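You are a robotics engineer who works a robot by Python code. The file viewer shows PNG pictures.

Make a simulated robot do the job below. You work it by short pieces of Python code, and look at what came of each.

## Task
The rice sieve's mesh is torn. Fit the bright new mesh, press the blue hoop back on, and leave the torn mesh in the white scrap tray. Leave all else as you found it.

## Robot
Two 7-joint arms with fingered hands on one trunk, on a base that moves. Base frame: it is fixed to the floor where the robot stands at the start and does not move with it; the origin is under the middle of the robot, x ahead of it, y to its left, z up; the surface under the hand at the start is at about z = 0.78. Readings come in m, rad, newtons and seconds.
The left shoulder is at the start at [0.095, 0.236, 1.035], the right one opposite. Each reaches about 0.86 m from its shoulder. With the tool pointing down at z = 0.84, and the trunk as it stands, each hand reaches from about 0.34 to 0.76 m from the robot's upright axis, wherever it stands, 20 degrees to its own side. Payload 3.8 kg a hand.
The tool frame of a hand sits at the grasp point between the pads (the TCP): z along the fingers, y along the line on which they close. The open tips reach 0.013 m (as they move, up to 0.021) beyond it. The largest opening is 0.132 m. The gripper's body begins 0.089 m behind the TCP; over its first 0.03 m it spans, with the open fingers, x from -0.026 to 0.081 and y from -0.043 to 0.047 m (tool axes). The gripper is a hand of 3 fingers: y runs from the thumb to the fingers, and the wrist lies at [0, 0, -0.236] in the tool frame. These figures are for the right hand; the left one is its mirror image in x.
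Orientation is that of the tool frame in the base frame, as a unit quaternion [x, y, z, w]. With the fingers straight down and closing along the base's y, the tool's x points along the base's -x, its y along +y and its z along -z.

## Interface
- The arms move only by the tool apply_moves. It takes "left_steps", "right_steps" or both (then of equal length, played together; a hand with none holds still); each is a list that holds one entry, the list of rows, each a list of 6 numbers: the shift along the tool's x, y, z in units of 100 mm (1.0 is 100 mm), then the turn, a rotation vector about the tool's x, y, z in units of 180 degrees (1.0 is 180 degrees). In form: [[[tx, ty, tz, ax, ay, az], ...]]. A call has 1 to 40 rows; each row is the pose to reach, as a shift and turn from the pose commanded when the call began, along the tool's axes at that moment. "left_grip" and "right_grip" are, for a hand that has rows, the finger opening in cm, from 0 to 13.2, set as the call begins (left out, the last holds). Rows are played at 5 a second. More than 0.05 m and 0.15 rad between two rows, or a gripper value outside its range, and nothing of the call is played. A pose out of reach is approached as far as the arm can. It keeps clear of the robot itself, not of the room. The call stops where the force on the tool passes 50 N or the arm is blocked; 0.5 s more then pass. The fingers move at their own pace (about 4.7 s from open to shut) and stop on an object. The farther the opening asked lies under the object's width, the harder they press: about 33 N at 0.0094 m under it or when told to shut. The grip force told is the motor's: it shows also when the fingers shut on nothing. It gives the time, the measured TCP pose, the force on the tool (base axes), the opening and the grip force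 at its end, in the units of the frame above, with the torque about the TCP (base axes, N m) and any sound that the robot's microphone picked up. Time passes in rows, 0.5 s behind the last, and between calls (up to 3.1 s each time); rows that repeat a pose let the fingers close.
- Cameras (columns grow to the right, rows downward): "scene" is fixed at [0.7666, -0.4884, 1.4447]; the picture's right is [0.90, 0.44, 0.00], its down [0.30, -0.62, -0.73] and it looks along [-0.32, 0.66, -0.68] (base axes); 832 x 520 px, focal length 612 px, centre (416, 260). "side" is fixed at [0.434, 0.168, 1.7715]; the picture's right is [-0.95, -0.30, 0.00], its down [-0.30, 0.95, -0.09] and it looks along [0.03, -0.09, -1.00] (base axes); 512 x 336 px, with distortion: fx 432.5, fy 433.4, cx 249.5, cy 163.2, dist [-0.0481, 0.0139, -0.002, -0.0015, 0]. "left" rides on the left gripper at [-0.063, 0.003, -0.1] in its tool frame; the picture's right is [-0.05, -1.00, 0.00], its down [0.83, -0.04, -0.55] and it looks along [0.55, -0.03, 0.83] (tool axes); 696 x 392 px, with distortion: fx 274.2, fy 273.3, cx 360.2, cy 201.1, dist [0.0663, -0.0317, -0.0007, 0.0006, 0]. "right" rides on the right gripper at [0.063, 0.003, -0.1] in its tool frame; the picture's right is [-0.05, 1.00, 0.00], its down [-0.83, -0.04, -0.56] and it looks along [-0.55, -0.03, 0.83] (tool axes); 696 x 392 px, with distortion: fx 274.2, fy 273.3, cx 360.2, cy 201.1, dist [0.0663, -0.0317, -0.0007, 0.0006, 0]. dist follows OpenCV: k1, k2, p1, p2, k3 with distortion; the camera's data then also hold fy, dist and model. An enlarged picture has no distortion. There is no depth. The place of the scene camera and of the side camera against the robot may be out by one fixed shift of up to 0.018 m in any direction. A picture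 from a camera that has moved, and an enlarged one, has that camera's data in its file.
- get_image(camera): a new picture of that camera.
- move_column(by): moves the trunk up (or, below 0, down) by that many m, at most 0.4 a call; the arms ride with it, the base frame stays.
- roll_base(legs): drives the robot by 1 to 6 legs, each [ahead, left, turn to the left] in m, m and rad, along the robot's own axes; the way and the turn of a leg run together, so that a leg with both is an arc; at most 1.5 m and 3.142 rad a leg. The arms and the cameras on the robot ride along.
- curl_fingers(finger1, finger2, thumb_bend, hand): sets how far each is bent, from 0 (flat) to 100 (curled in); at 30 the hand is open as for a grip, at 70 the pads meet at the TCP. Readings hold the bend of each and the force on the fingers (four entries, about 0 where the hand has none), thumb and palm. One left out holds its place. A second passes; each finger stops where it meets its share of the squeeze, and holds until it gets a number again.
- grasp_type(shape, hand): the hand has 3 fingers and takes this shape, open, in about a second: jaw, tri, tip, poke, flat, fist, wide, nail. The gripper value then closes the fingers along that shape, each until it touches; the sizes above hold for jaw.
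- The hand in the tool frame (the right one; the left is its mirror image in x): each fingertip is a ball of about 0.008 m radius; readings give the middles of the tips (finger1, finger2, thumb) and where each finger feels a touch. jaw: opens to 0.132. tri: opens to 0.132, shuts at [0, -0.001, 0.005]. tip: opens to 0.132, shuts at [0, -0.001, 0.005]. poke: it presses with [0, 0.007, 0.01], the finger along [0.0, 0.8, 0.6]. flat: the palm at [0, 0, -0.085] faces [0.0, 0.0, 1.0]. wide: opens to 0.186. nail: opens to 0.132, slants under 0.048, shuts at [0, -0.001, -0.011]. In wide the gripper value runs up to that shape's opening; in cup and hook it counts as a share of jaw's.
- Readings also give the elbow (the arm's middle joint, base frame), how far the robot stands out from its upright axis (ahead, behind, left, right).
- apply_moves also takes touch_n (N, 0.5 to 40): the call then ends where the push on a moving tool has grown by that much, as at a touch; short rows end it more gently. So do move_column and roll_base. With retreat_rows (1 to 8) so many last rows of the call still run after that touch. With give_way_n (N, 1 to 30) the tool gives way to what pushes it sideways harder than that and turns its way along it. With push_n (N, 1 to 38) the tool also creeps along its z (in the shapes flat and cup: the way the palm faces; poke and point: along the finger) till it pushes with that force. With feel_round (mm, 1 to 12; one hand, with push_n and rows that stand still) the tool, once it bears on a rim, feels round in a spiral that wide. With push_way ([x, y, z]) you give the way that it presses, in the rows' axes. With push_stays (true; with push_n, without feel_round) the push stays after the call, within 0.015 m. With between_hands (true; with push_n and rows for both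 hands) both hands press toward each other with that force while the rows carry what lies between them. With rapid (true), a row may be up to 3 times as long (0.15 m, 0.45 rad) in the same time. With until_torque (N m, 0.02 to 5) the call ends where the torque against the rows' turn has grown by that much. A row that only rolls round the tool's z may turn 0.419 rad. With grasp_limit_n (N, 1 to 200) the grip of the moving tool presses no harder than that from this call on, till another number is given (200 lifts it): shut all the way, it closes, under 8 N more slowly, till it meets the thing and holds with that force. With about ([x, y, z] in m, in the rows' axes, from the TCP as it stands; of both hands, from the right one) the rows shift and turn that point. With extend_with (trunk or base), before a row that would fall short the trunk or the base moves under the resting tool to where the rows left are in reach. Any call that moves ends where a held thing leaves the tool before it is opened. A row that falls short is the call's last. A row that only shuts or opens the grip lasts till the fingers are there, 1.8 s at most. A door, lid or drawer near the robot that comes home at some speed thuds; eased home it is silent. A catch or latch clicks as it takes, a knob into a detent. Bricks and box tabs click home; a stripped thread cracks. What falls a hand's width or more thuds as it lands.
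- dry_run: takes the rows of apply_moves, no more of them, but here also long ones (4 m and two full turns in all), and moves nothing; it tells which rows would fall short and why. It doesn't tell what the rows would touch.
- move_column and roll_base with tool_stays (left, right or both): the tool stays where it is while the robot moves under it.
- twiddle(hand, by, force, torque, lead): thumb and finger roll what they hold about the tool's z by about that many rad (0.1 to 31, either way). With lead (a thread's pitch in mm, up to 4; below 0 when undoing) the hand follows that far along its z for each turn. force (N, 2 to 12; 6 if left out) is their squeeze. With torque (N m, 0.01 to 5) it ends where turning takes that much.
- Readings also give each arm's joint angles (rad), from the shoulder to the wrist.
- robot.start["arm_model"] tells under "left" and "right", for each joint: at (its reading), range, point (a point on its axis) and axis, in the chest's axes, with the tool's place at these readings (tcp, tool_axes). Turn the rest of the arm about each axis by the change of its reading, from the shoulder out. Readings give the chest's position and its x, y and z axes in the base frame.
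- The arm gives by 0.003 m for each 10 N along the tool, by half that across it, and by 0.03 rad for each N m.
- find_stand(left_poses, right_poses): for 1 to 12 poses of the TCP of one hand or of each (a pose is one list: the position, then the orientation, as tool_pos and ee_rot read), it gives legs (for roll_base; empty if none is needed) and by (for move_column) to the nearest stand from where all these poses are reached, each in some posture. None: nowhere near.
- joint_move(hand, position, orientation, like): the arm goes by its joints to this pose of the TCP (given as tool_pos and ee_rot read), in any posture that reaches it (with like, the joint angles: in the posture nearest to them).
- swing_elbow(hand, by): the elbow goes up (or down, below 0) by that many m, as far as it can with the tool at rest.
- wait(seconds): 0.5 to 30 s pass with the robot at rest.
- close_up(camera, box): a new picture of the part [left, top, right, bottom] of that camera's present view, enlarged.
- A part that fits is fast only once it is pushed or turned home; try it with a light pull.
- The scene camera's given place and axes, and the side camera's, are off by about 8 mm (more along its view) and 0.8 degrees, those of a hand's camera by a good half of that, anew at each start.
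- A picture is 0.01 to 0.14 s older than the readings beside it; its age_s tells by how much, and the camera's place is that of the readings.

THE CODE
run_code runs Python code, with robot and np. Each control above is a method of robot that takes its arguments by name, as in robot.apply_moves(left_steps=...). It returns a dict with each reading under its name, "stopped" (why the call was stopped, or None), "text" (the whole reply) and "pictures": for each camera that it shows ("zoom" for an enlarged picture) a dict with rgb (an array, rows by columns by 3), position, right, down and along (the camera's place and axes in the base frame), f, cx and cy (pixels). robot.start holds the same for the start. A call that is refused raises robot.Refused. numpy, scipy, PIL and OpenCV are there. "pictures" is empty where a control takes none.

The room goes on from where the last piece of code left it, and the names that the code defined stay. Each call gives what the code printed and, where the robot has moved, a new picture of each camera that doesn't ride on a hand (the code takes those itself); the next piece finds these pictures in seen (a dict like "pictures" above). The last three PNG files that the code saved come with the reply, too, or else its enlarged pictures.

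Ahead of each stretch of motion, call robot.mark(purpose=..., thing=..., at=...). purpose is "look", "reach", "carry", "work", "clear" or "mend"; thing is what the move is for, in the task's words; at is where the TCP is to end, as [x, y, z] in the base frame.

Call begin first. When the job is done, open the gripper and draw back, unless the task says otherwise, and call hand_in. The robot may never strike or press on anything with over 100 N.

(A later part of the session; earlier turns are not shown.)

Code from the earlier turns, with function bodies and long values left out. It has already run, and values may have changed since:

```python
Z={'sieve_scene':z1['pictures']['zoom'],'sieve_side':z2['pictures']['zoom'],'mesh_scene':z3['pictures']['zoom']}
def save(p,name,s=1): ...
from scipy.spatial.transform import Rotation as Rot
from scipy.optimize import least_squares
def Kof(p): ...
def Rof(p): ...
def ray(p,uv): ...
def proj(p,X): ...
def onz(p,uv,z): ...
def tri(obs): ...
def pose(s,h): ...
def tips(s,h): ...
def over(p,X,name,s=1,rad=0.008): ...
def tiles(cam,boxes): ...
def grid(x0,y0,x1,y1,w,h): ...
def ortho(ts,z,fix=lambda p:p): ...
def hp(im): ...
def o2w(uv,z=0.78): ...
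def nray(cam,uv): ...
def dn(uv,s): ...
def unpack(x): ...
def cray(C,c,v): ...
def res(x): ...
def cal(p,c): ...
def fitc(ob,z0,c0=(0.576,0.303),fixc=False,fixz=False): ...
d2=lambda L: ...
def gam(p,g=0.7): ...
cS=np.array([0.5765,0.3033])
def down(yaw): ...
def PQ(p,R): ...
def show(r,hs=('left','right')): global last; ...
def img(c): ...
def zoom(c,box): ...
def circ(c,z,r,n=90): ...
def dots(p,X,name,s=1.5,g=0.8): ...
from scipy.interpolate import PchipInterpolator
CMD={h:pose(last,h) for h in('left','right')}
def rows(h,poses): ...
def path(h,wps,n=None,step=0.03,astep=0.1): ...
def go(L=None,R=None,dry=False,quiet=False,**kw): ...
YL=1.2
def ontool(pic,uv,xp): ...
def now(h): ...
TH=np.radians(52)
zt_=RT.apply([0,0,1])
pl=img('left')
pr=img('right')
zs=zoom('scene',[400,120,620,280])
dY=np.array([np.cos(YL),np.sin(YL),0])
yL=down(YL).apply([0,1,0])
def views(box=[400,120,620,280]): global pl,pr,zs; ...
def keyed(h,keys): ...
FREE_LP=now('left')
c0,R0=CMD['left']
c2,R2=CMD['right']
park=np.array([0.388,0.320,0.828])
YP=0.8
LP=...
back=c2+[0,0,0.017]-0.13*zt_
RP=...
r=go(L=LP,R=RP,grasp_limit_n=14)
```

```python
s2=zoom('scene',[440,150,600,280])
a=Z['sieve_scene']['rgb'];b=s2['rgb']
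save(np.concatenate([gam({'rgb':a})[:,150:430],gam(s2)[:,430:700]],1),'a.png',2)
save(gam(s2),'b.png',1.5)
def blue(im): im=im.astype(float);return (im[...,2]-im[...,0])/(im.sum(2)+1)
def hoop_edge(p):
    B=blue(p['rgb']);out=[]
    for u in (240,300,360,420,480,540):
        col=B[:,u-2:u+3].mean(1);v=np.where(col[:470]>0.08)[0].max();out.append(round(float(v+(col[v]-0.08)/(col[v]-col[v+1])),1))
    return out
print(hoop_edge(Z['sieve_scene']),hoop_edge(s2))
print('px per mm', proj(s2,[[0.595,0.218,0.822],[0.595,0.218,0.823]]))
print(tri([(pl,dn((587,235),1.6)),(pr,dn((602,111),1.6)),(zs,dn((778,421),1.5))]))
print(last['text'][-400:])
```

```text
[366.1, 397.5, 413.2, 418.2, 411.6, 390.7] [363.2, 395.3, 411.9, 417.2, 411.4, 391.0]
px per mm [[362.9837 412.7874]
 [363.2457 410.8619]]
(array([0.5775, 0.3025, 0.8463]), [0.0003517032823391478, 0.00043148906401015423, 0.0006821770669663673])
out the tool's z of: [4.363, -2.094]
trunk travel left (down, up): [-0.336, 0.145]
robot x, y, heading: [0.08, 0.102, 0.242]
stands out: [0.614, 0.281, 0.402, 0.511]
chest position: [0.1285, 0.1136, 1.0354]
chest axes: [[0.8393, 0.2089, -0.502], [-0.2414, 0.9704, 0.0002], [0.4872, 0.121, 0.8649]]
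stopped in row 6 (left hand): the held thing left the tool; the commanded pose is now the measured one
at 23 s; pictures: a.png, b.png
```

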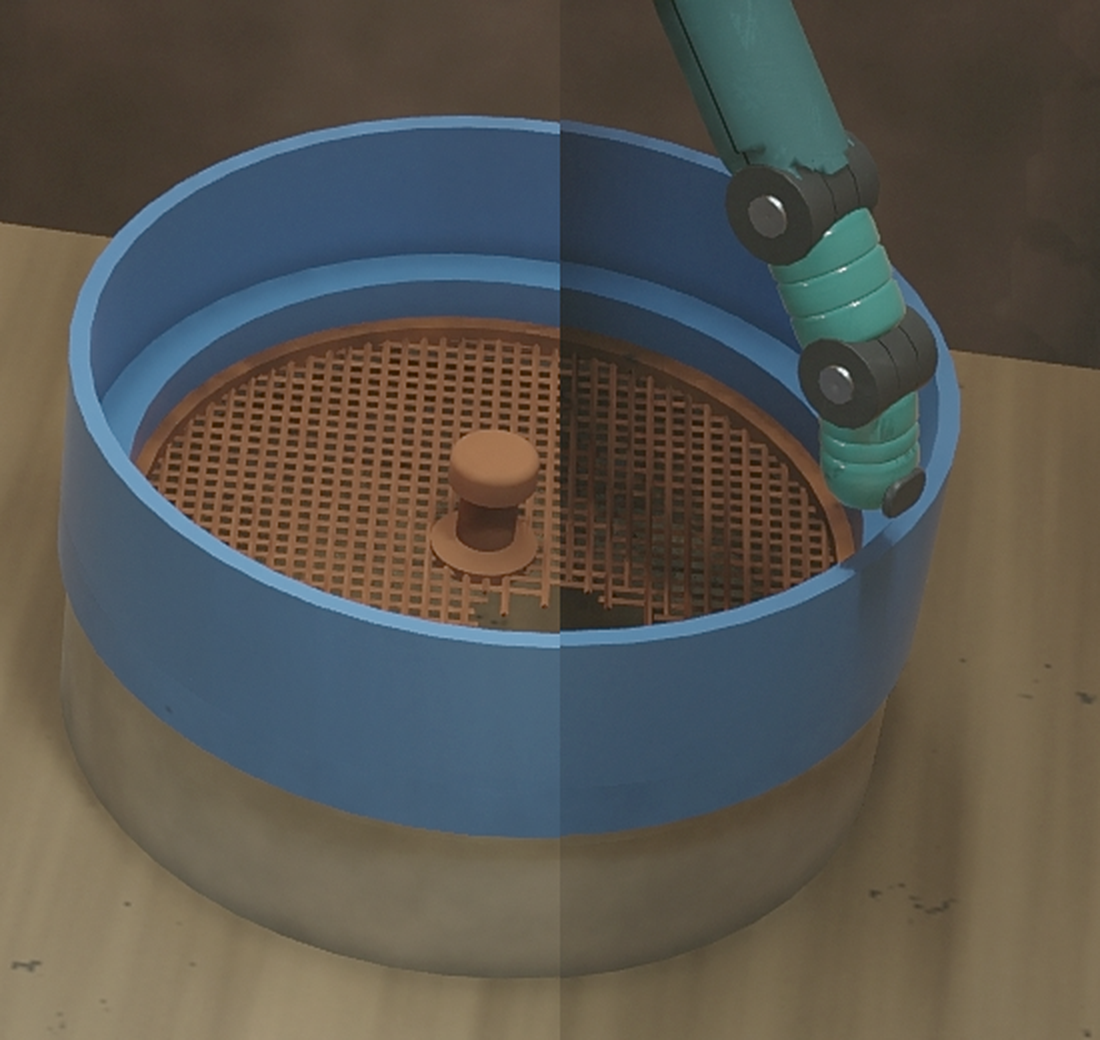

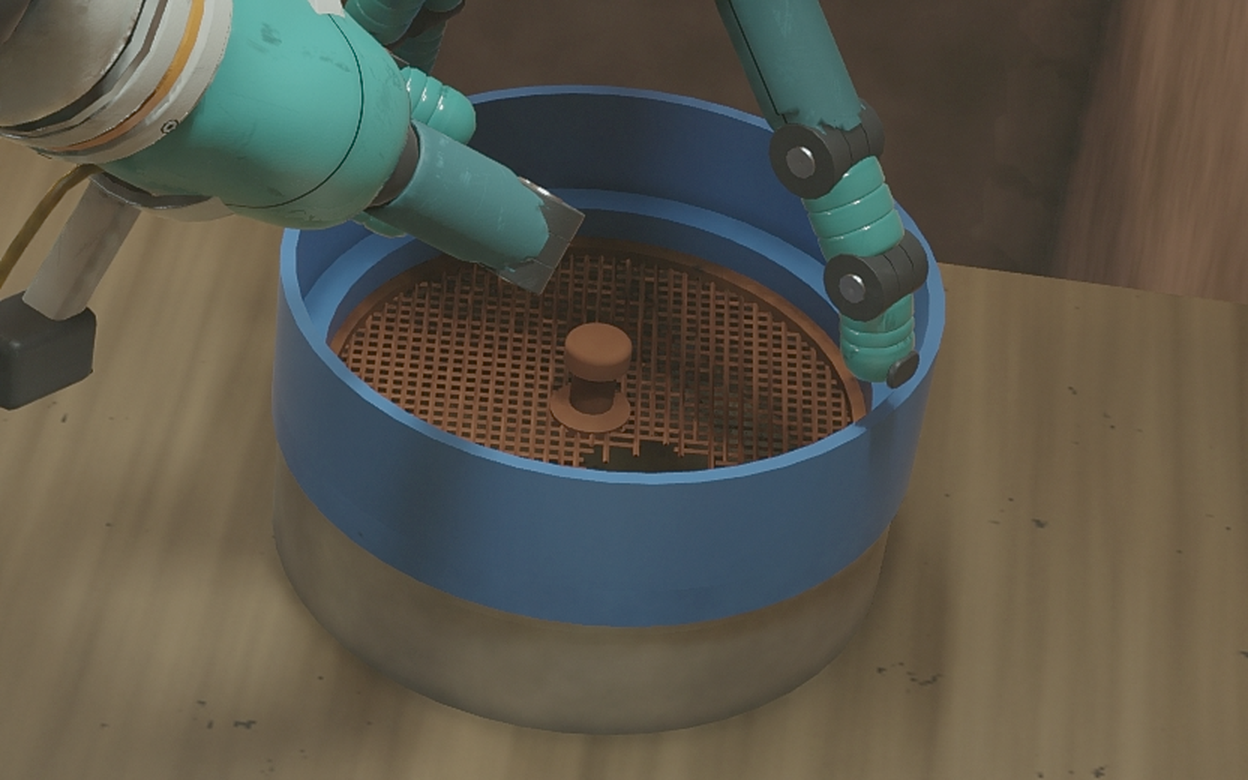

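```python
cS=np.array([0.5775,0.3029])
CMD['left']=now('left');CMD['right']=now('right');RL=down(YL)
g0=np.r_[cS,0.8465]+0.001*yL
robot.mark(purpose='mend',thing='blue hoop',at=g0.tolist())
r=go(L=keyed('left',[(6,g0+[0,0,0.031],RL),(9,g0+[0,0,0.009],RL),(11,g0,RL)]),left_grip=18.6,grasp_limit_n=200)
if not r['stopped'] and abs(r['left_contact_force'][2])<4:
    r=go(L=[(g0+[0,0,d],RL) for d in(0.0003,0.001,0.002,0.003)],left_grip=15.0)
    G_L=img('left');GP=now('left')
    r=go(L=[(g0+[0,0,d],RL) for d in(0.006,0.010,0.013)])
views()
```

```text
t 25.8 stopped None
left pos [0.5764, 0.3047, 0.8464] rot [-0.566, 0.824, 0.001, 0.0] F [0.6, 0.2, 0.1] T [0.0, 0.01, 0.0] w 0.1857 gf 0.0 [0.0, 0.1, 0.0, 0.0, 0.0, 0.0]
   tips [[-0.0113, 0.1019, -0.0131], [0.0124, 0.1024, -0.0119], [0.0004, -0.1027, -0.0158]] q [2.068, 0.904, -1.312, 1.649, -1.461, 1.58, 0.597] elb [0.3799, 0.5327, 1.0761]
left joints allow a turn about the tool's z of: [3.491, -2.443]
robot x, y, heading: [0.08, 0.102, 0.242]
chest position: [0.1288, 0.1139, 1.0354]
t 27.4 stopped None
left pos [0.5775, 0.3053, 0.8487] rot [-0.566, 0.824, 0.0, -0.002] F [-0.5, 0.3, -1.0] T [-0.04, 0.05, 0.01] w 0.1782 gf 11.0 [3.1, 4.9, 0.0, 0.0, 8.1, 0.0]
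   tips [[-0.0117, 0.0968, -0.0094], [0.0124, 0.0954, -0.0094], [-0.0004, -0.0974, -0.0122]] q [2.073, 0.902, -1.311, 1.646, -1.456, 1.587, 0.597] elb [0.382, 0.5327, 1.0794]
left_touch: [[-0.0099, 0.0854, -0.0193], [0.0116, 0.0851, -0.0202], [0.0003, -0.0878, -0.0215]]
left joints allow a turn about the tool's z of: [3.491, -2.443]
robot x, y, heading: [0.08, 0.102, 0.242]
chest position: [0.1288, 0.114, 1.0354]
t 28.5 stopped None
left pos [0.5782, 0.3044, 0.8585] rot [-0.566, 0.824, 0.0, -0.001] F [-0.1, 0.4, -2.0] T [0.0, 0.03, -0.01] w 0.1749 gf 19.4 [6.6, 7.7, 0.0, 0.0, 14.6, 0.1]
   tips [[-0.0121, 0.0943, -0.0069], [0.0115, 0.0935, -0.0075], [-0.0005, -0.0947, -0.0089]] q [2.087, 0.902, -1.302, 1.639, -1.443, 1.602, 0.593] elb [0.3848, 0.5311, 1.0816]
left_touch: [[-0.0094, 0.0865, -0.0089], [0.0113, 0.0875, -0.009], [0.0005, -0.085, -0.0193]]
left joints allow a turn about the tool's z of: [3.491, -2.443]
robot x, y, heading: [0.08, 0.102, 0.242]
chest position: [0.1288, 0.1141, 1.0354]
at 29 s; pictures: scene, side, a.png, c.png, b.png
```

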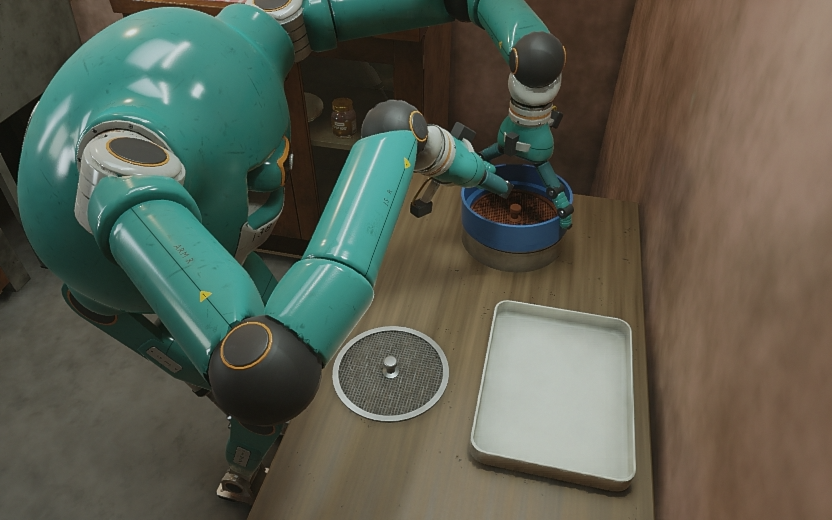

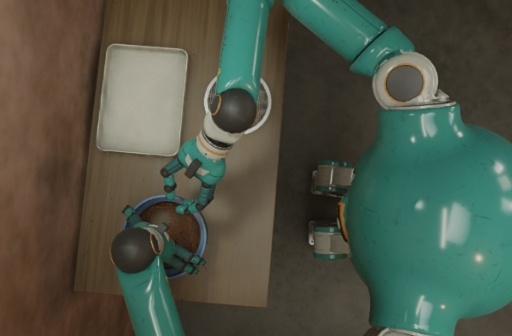

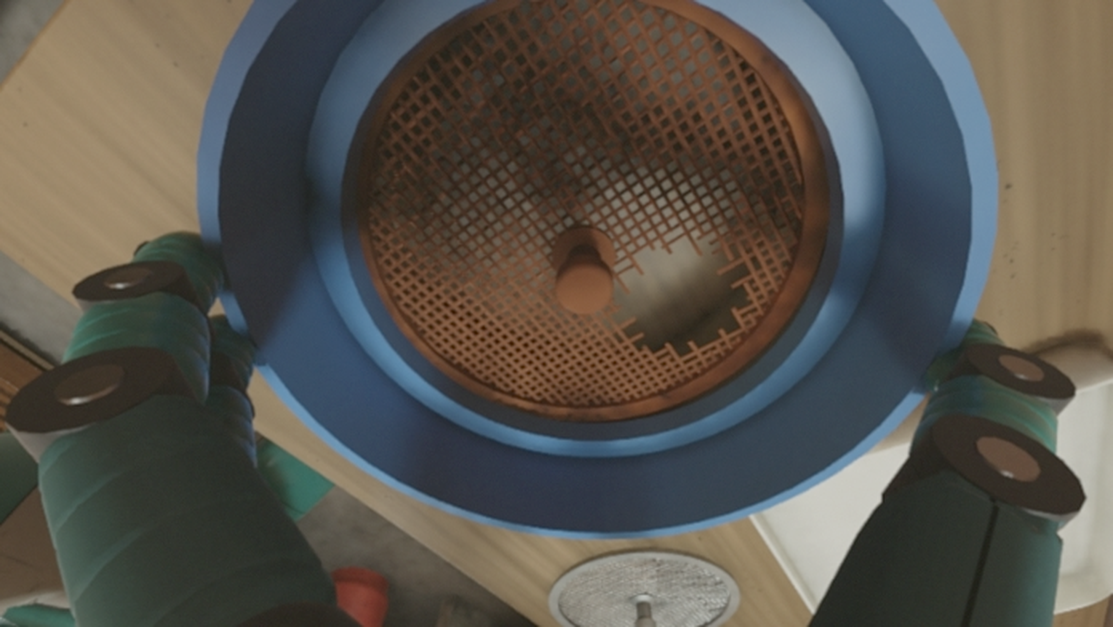

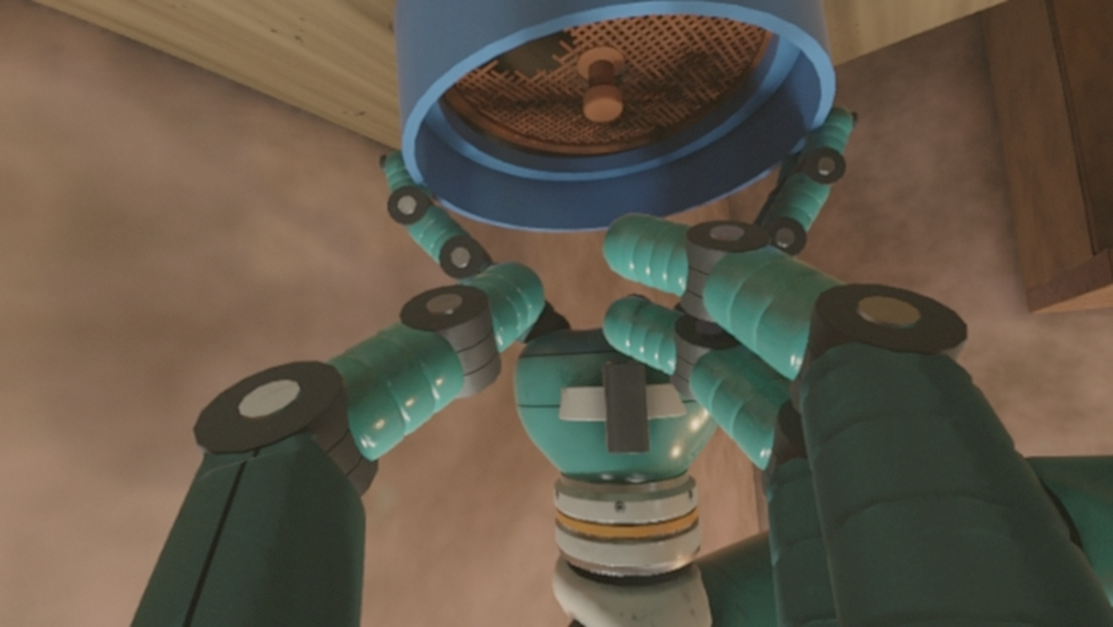

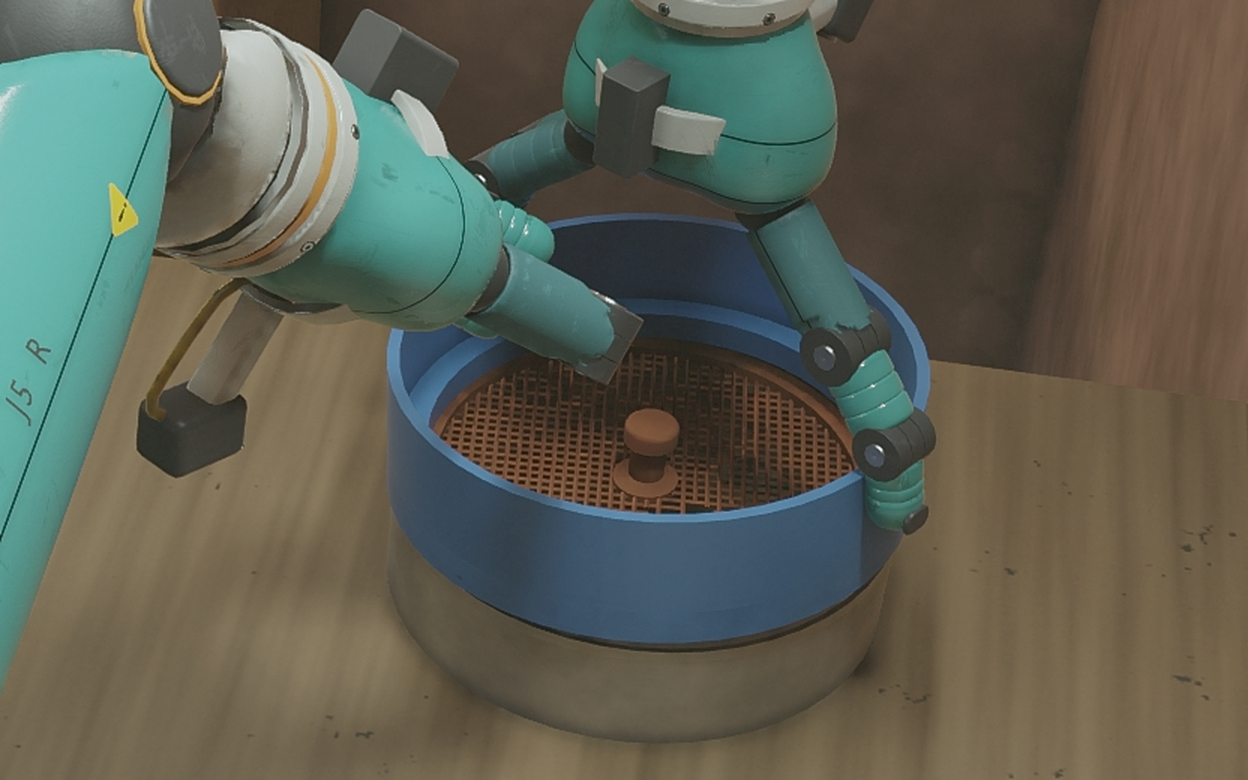

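```python
gi=np.r_[cS,0.853]
robot.mark(purpose='mend',thing='blue hoop',at=gi.tolist())
c0,R0=CMD['left']
r=go(L=[(c0-[0,0,d],R0) for d in(0.003,0.006)],touch_n=6)
CMD['left']=now('left')
r=go(L=keyed('left',[(1,CMD['left'][0],RL),(5,np.r_[cS,0.887],RL)]),left_grip=18.5,quiet=True)
r=go(L=keyed('left',[(4,np.r_[cS,0.890],RL),(9,np.r_[cS,0.888],RL),(11,np.r_[cS,0.885],RL)]),left_grip=11.8)
views()
```

```text
t 29.7 stopped stopped in row 2 (left hand): the force on the tool changed by as much as was asked; the commanded pose now lies on the row's line, as far along as the tool got
left pos [0.5772, 0.3045, 0.8575] rot [-0.565, 0.825, 0.003, -0.003] F [-0.4, 1.4, 1.3] T [0.09, 0.3, -0.05] w 0.1735 gf 28.6 [10.9, 12.7, 0.1, 0.0, 22.9, 0.0]
   tips [[-0.0122, 0.0932, -0.0077], [0.0115, 0.0935, -0.0075], [0.0002, -0.0929, -0.0086]] q [2.086, 0.899, -1.302, 1.634, -1.442, 1.606, 0.59] elb [0.3844, 0.5313, 1.0795]
left_touch: [[-0.01, 0.0865, -0.0101], [0.011, 0.0877, -0.0093], [-0.0004, -0.0853, -0.0189]]
left joints allow a turn about the tool's z of: [3.491, -2.443]
robot x, y, heading: [0.08, 0.102, 0.242]
chest position: [0.1286, 0.114, 1.0354]
stopped in row 2 (left hand): the force on the tool changed by as much as was asked; the commanded pose now lies on the row's line, as far along as the tool got
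t 33.8 stopped None
left pos [0.578, 0.3032, 0.8853] rot [-0.566, 0.824, -0.006, -0.001] F [0.6, -0.7, 0.2] T [0.06, -0.04, 0.01] w 0.1192 gf 0.0 [0.0, 0.0, 0.0, 0.1, 0.0, 0.0]
   tips [[-0.0124, 0.0666, 0.0046], [0.0116, 0.0668, 0.0061], [-0.0001, -0.0673, 0.0048]] q [2.121, 0.915, -1.272, 1.634, -1.414, 1.637, 0.588] elb [0.3813, 0.531, 1.0927]
left joints allow a turn about the tool's z of: [3.491, -2.443]
robot x, y, heading: [0.08, 0.102, 0.242]
chest position: [0.1288, 0.1139, 1.0354]
at 34 s; pictures: scene, side, a.png, c.png, b.png
```

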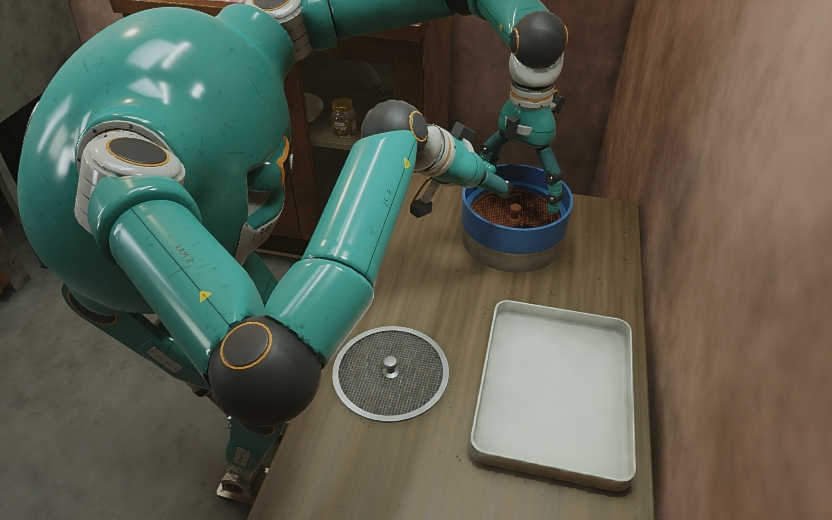

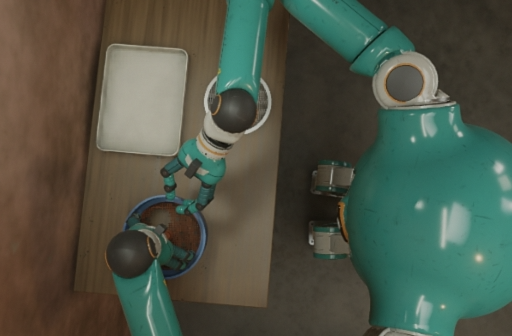

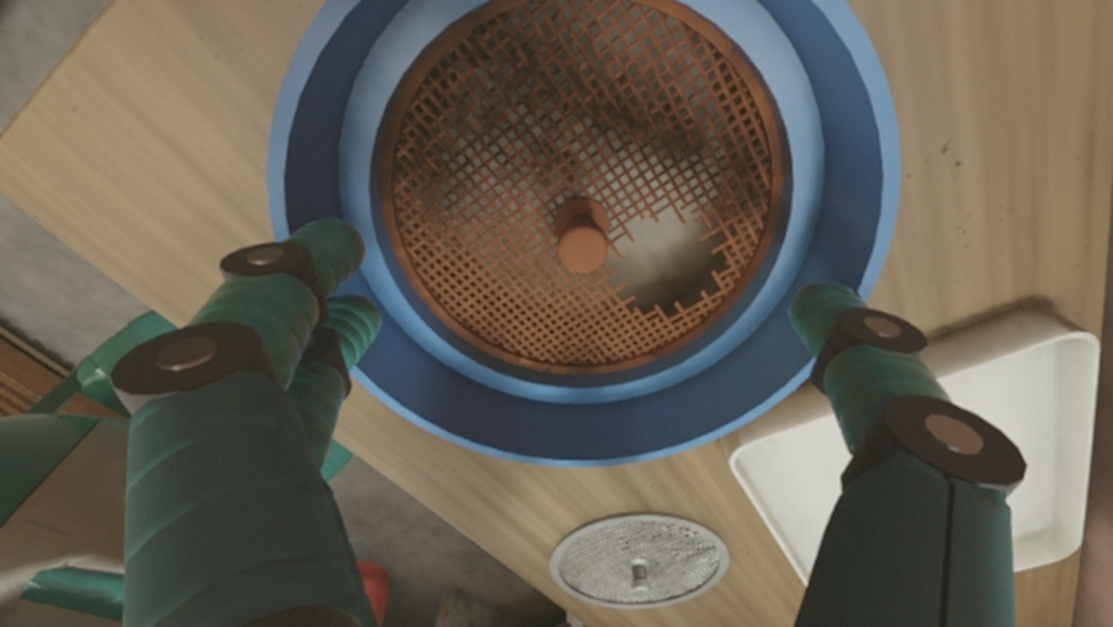

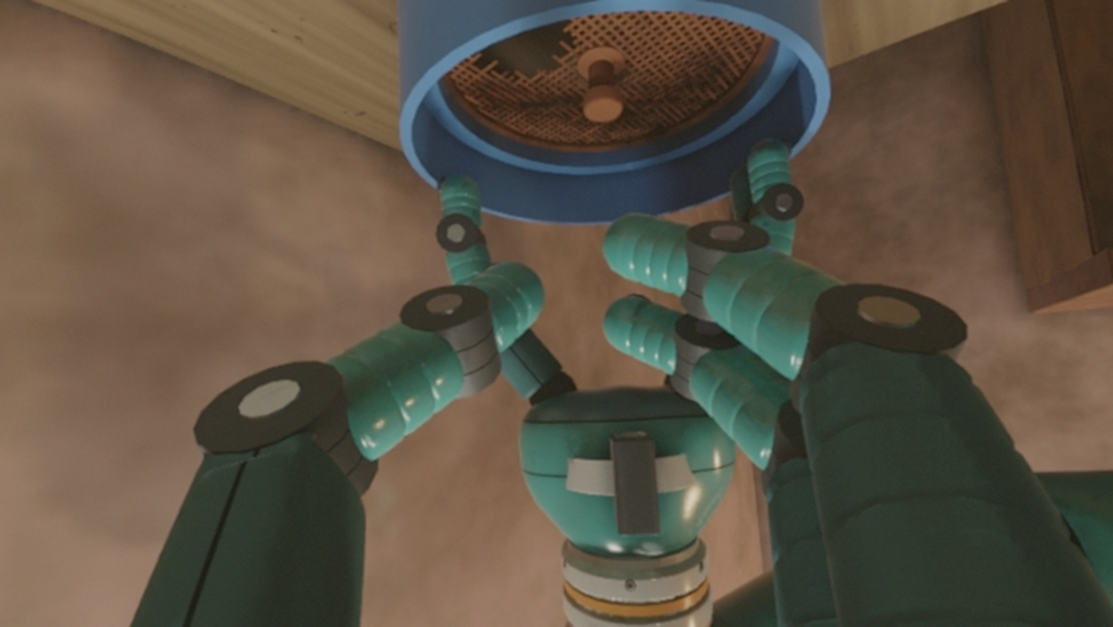

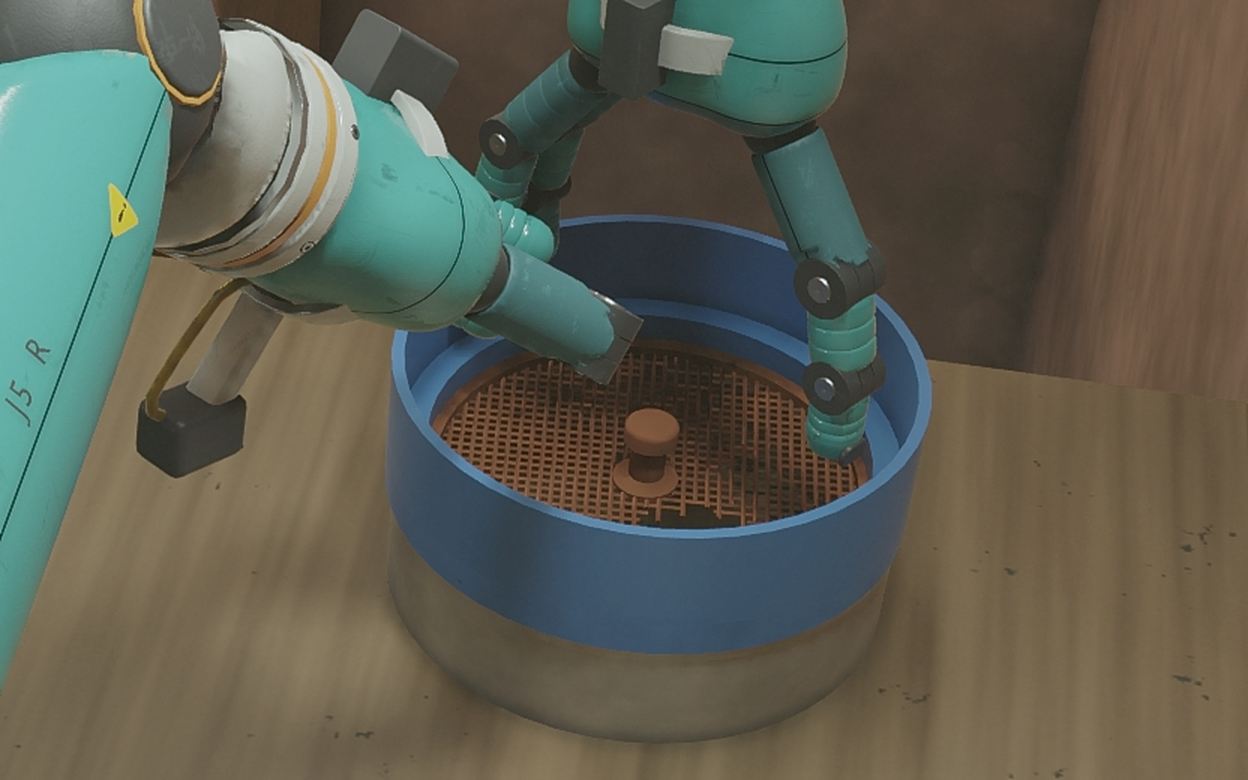

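```python
CMD['left']=now('left');print(CMD['left'][0],CMD['left'][1].as_quat())
gi=np.r_[cS+[-0.0004,0.0002],0.854]
robot.mark(purpose='reach',thing='blue hoop',at=gi.tolist())
r=go(L=path('left',[(gi,RL)],n=5))
r=go(L=[(gi,RL)]*3,left_grip=14.3)
views()
```

```text
[0.5768 0.3024 0.8845] [-0.5651  0.825  -0.0057  0.0013]
t 35.2 stopped None
left pos [0.578, 0.3042, 0.8555] rot [-0.566, 0.824, -0.001, 0.0] F [-0.4, -0.7, -0.4] T [-0.01, -0.02, -0.02] w 0.1192 gf 0.0 [0.0, 0.1, 0.1, 0.0, 0.1, 0.0]
   tips [[-0.0124, 0.0666, 0.0046], [0.0116, 0.0668, 0.0061], [-0.0001, -0.0673, 0.0048]] q [2.075, 0.904, -1.293, 1.648, -1.456, 1.599, 0.597] elb [0.3868, 0.5312, 1.079]
left joints allow a turn about the tool's z of: [3.491, -2.443]
robot x, y, heading: [0.08, 0.102, 0.242]
chest position: [0.1287, 0.1139, 1.0354]
t 40.7 stopped None
left pos [0.5763, 0.3052, 0.8549] rot [-0.563, 0.827, -0.003, 0.001] F [-0.5, 0.0, 2.6] T [-0.16, -0.24, -0.03] w 0.1355 gf 0.1 [7.8, 2.8, 0.0, 0.0, 11.0, 0.0]
   tips [[-0.0118, 0.079, 0.0025], [0.0121, 0.0796, 0.0021], [-0.0001, -0.0701, 0.0045]] q [2.075, 0.908, -1.292, 1.651, -1.457, 1.597, 0.592] elb [0.3824, 0.5338, 1.0804]
left_mean force: [0.91, -0.53, 1.57]
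left_touch: [[-0.0161, 0.0863, 0.0001], [0.013, 0.0867, 0.0016], [-0.0043, -0.0795, 0.0051]]
right_mean force: [0.1, 0.04, 0.02]
left joints allow a turn about the tool's z of: [3.491, -2.443]
robot x, y, heading: [0.08, 0.102, 0.242]
chest position: [0.1285, 0.1139, 1.0354]
at 44 s; pictures: scene, side, a.png, c.png, b.png
```

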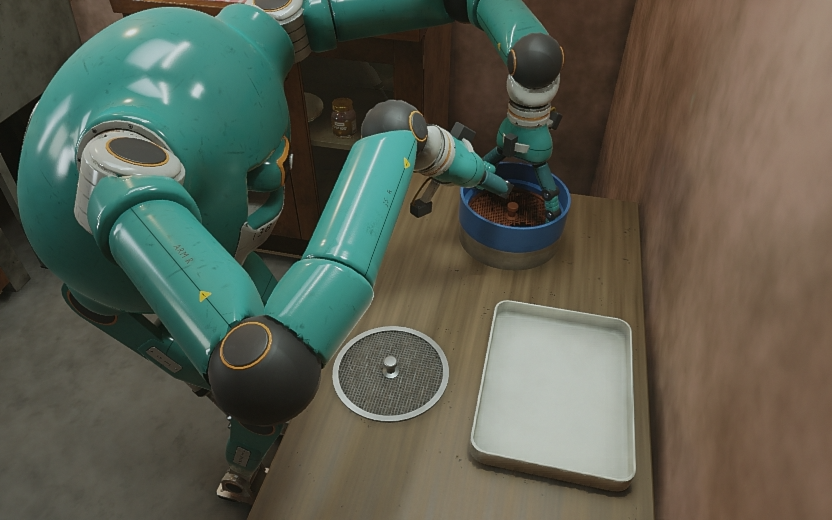

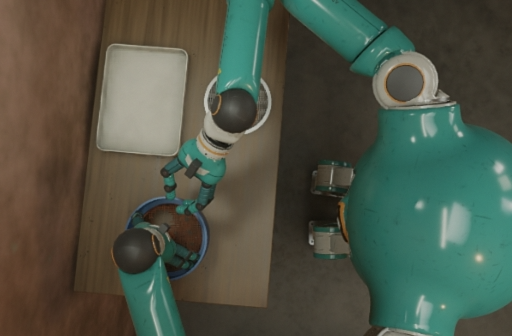

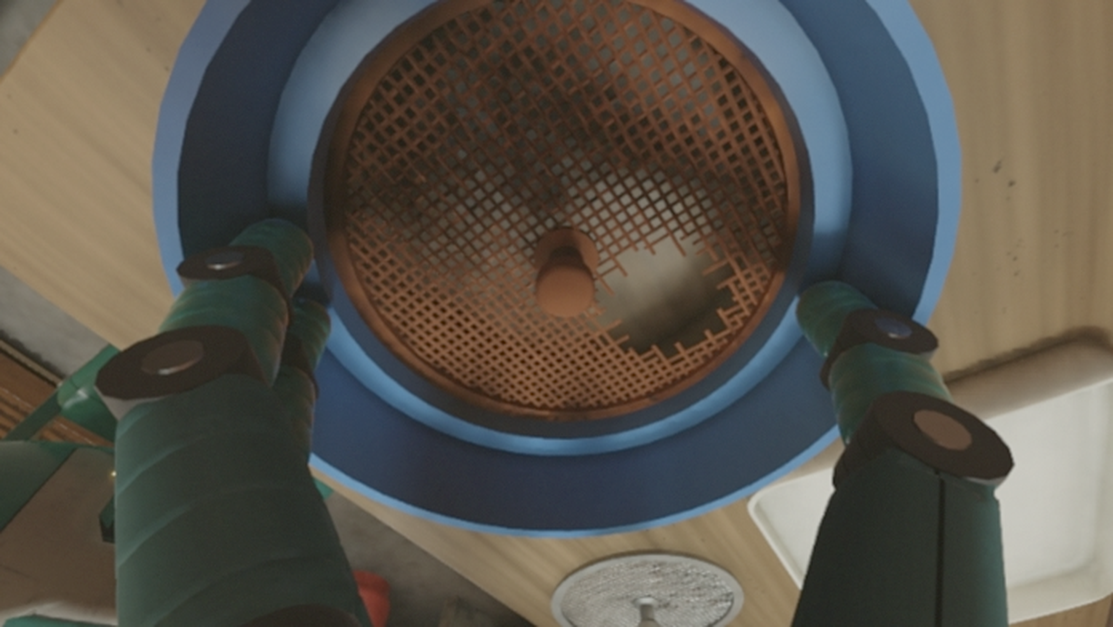

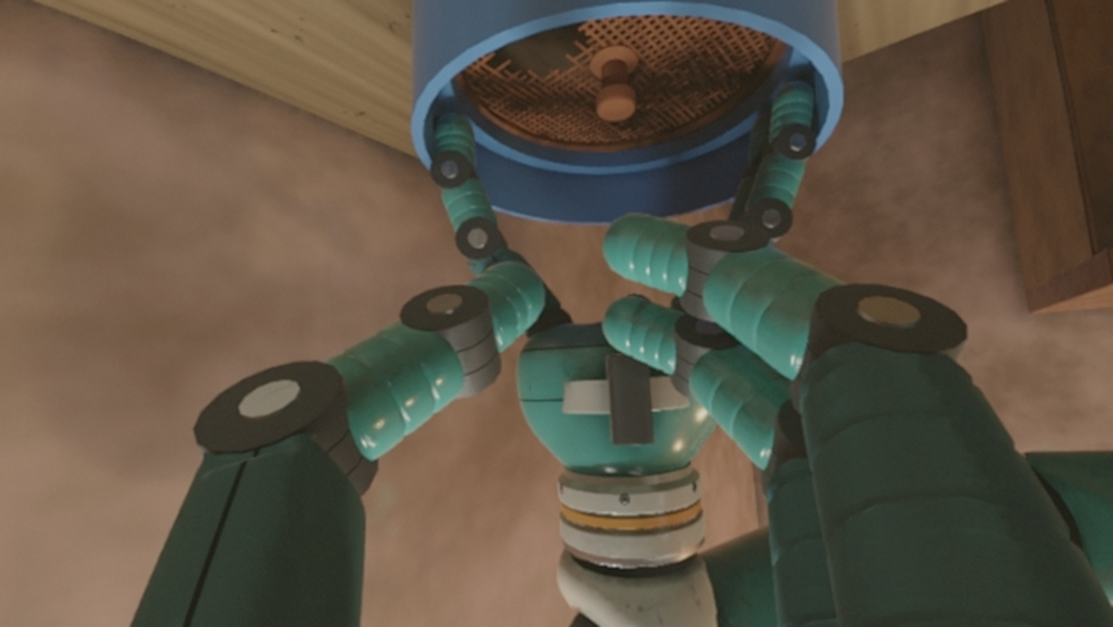

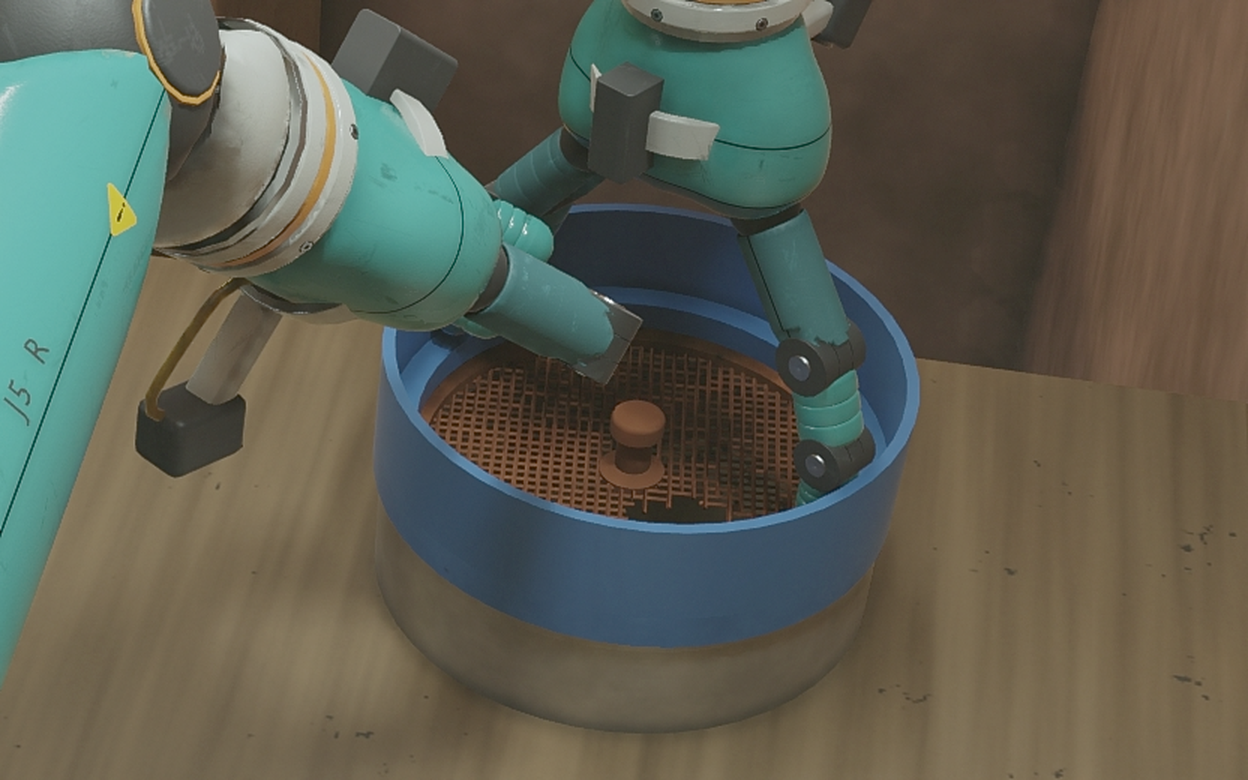

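```python
G_L=img('left');GP=now('left');print(GP[0],GP[1].as_quat())
robot.mark(purpose='carry',thing='blue hoop',at=(gi+[0,0,0.014]).tolist())
r=go(L=[(gi+[0,0,d],RL) for d in(0.003,0.007,0.011,0.014)])
views()
```

```text
[0.5755 0.3033 0.8561] [-0.5623  0.8269 -0.0021  0.0032]
t 48.8 stopped None
left pos [0.5759, 0.3051, 0.8672] rot [-0.564, 0.826, 0.0, -0.001] F [-0.4, -1.4, -1.7] T [-0.01, -0.01, 0.02] w 0.1342 gf 0.1 [9.6, 0.0, 0.0, 0.0, 9.3, 0.0]
   tips [[-0.0119, 0.0798, 0.0023], [0.0121, 0.0796, 0.0021], [0.0004, -0.0693, 0.0047]] q [2.094, 0.908, -1.283, 1.639, -1.438, 1.623, 0.588] elb [0.3808, 0.5293, 1.0846]
left_touch: [[-0.0164, 0.0876, -0.0006], -, [-0.0033, -0.0772, 0.0044]]
left joints allow a turn about the tool's z of: [3.491, -2.443]
robot x, y, heading: [0.08, 0.102, 0.242]
chest position: [0.1275, 0.1147, 1.0357]
at 52 s; pictures: scene, side, a.png, c.png, b.png
```

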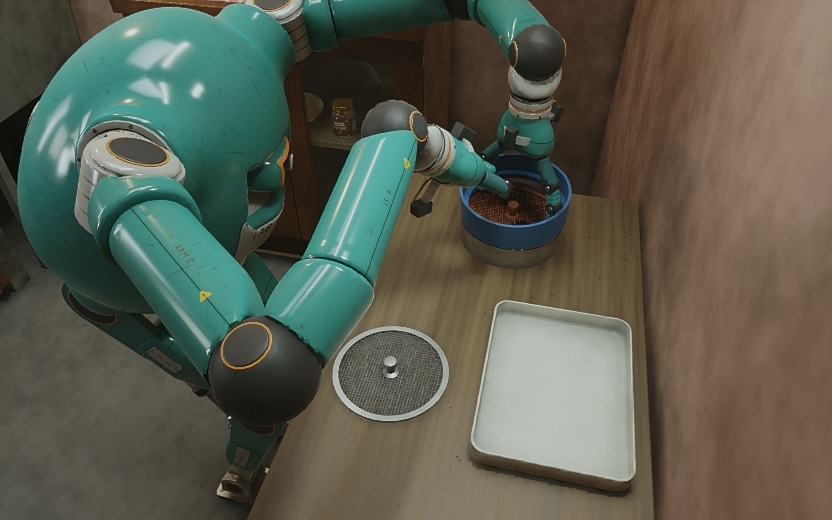

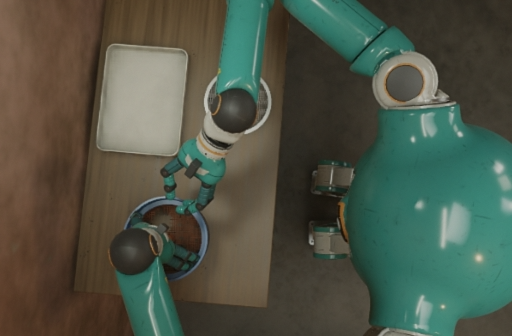

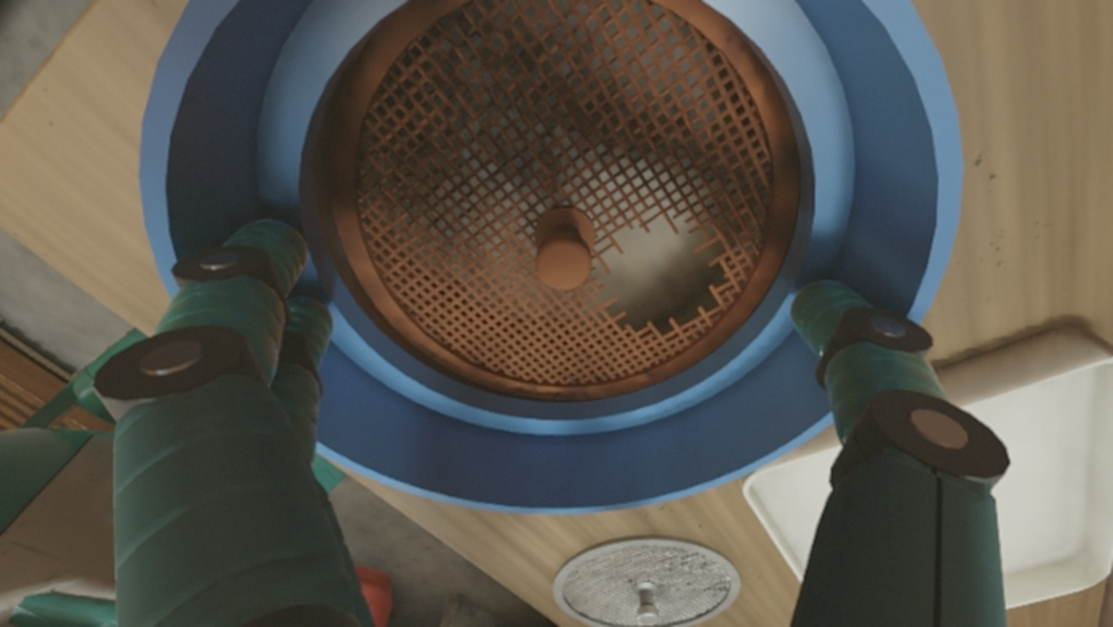

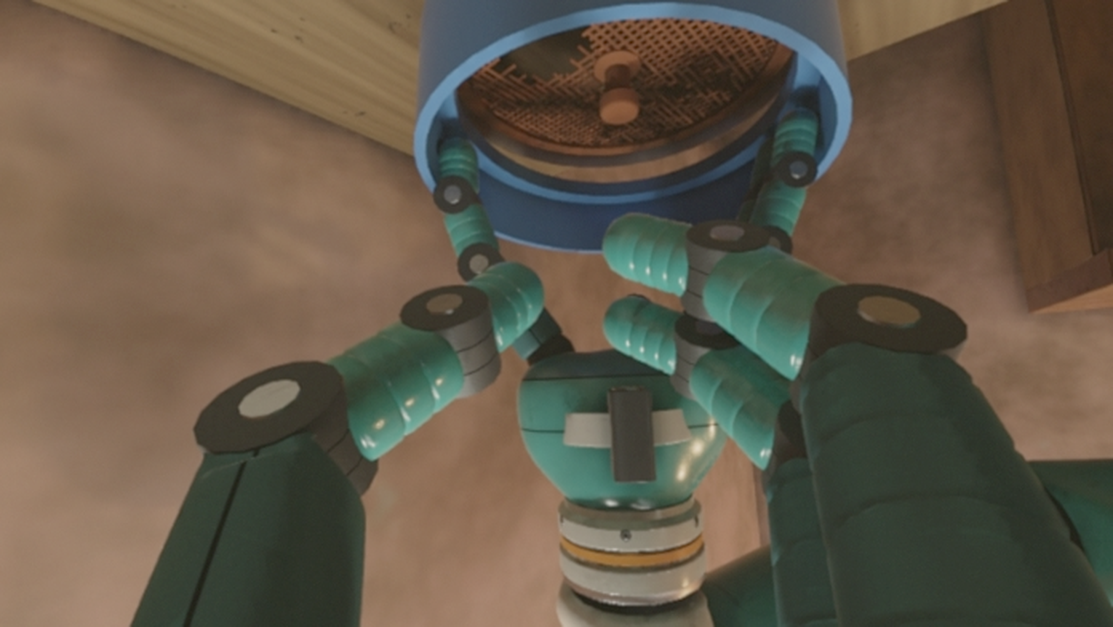

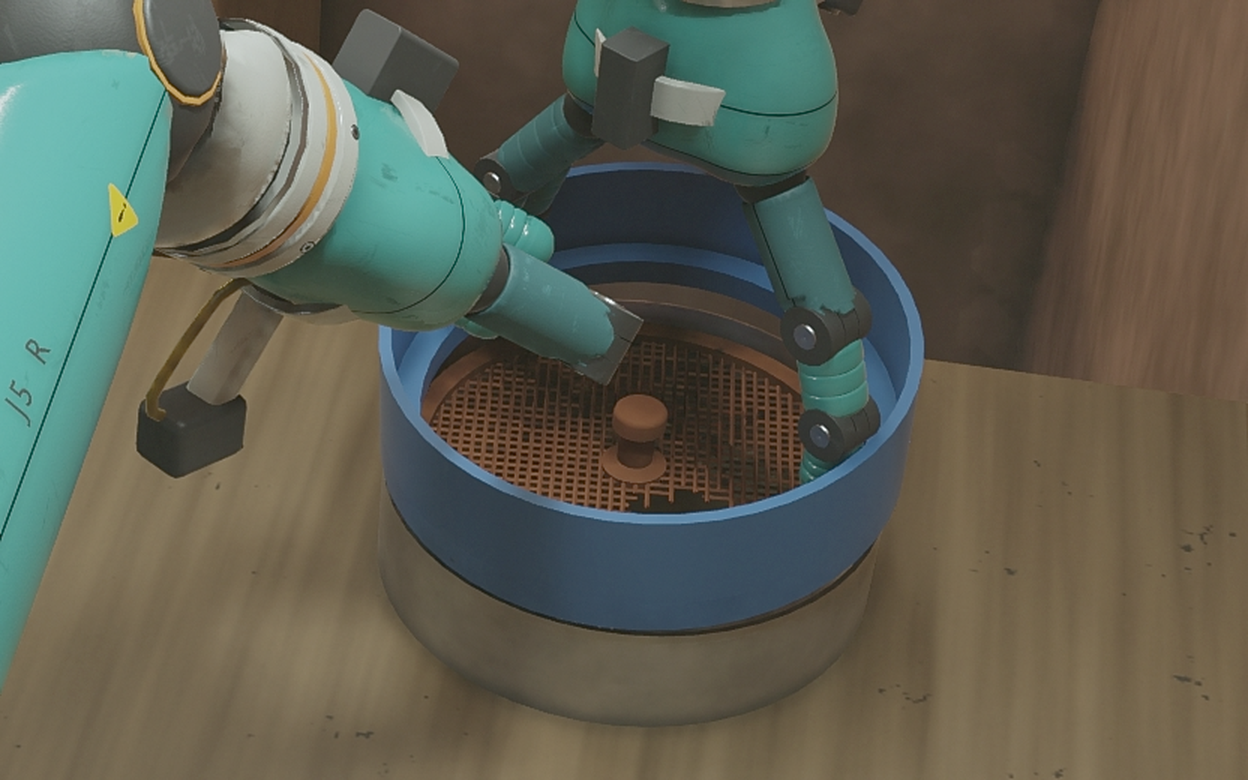

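```python
views()
print('knob',tri([(pl,dn((562,265),1.6)),(pr,dn((620,113),1.6)),(zs,dn((641,409),1.5))]))
def fit3(ob,c0,r=0.0873):
    def f(q):
        n=np.array([q[3],q[4],1.]);n/=np.linalg.norm(n);out=[]
        for p,uv in ob:
            v=ray(p,uv);X=p['position']+v*(np.dot(q[:3]-p['position'],n)/(v@n))[:,None];out+=list(np.linalg.norm(X-q[:3],axis=1)-r)
        return np.array(out)
    s=least_squares(f,[*c0,0,0],x_scale=0.01);return s.x,round(float(np.abs(s.fun).max()),4)
ds=lambda L,s:[dn(u,s) for u in L]
print(fit3([(zs,ds([(378,340),(924,345),(650,162),(660,524)],1.5)),(pl,ds([(141,150),(963,170),(580,514)],1.6)),(pr,ds([(414,135),(853,105),(590,253)],1.6))],[0.572,0.308,0.88]))
print(now('left')[0],CMD['left'][0])
```

```text
knob (array([0.5707, 0.308 , 0.8463]), [0.0008312988558320577, 0.0013463311042261037, 0.000991892252045913])
(array([ 0.5708,  0.3038,  0.8809,  0.0006, -0.1035]), 0.0027)
[0.5767 0.3028 0.8677] [0.5771 0.3031 0.868 ]
at 57 s; pictures: a.png, c.png, b.png
```

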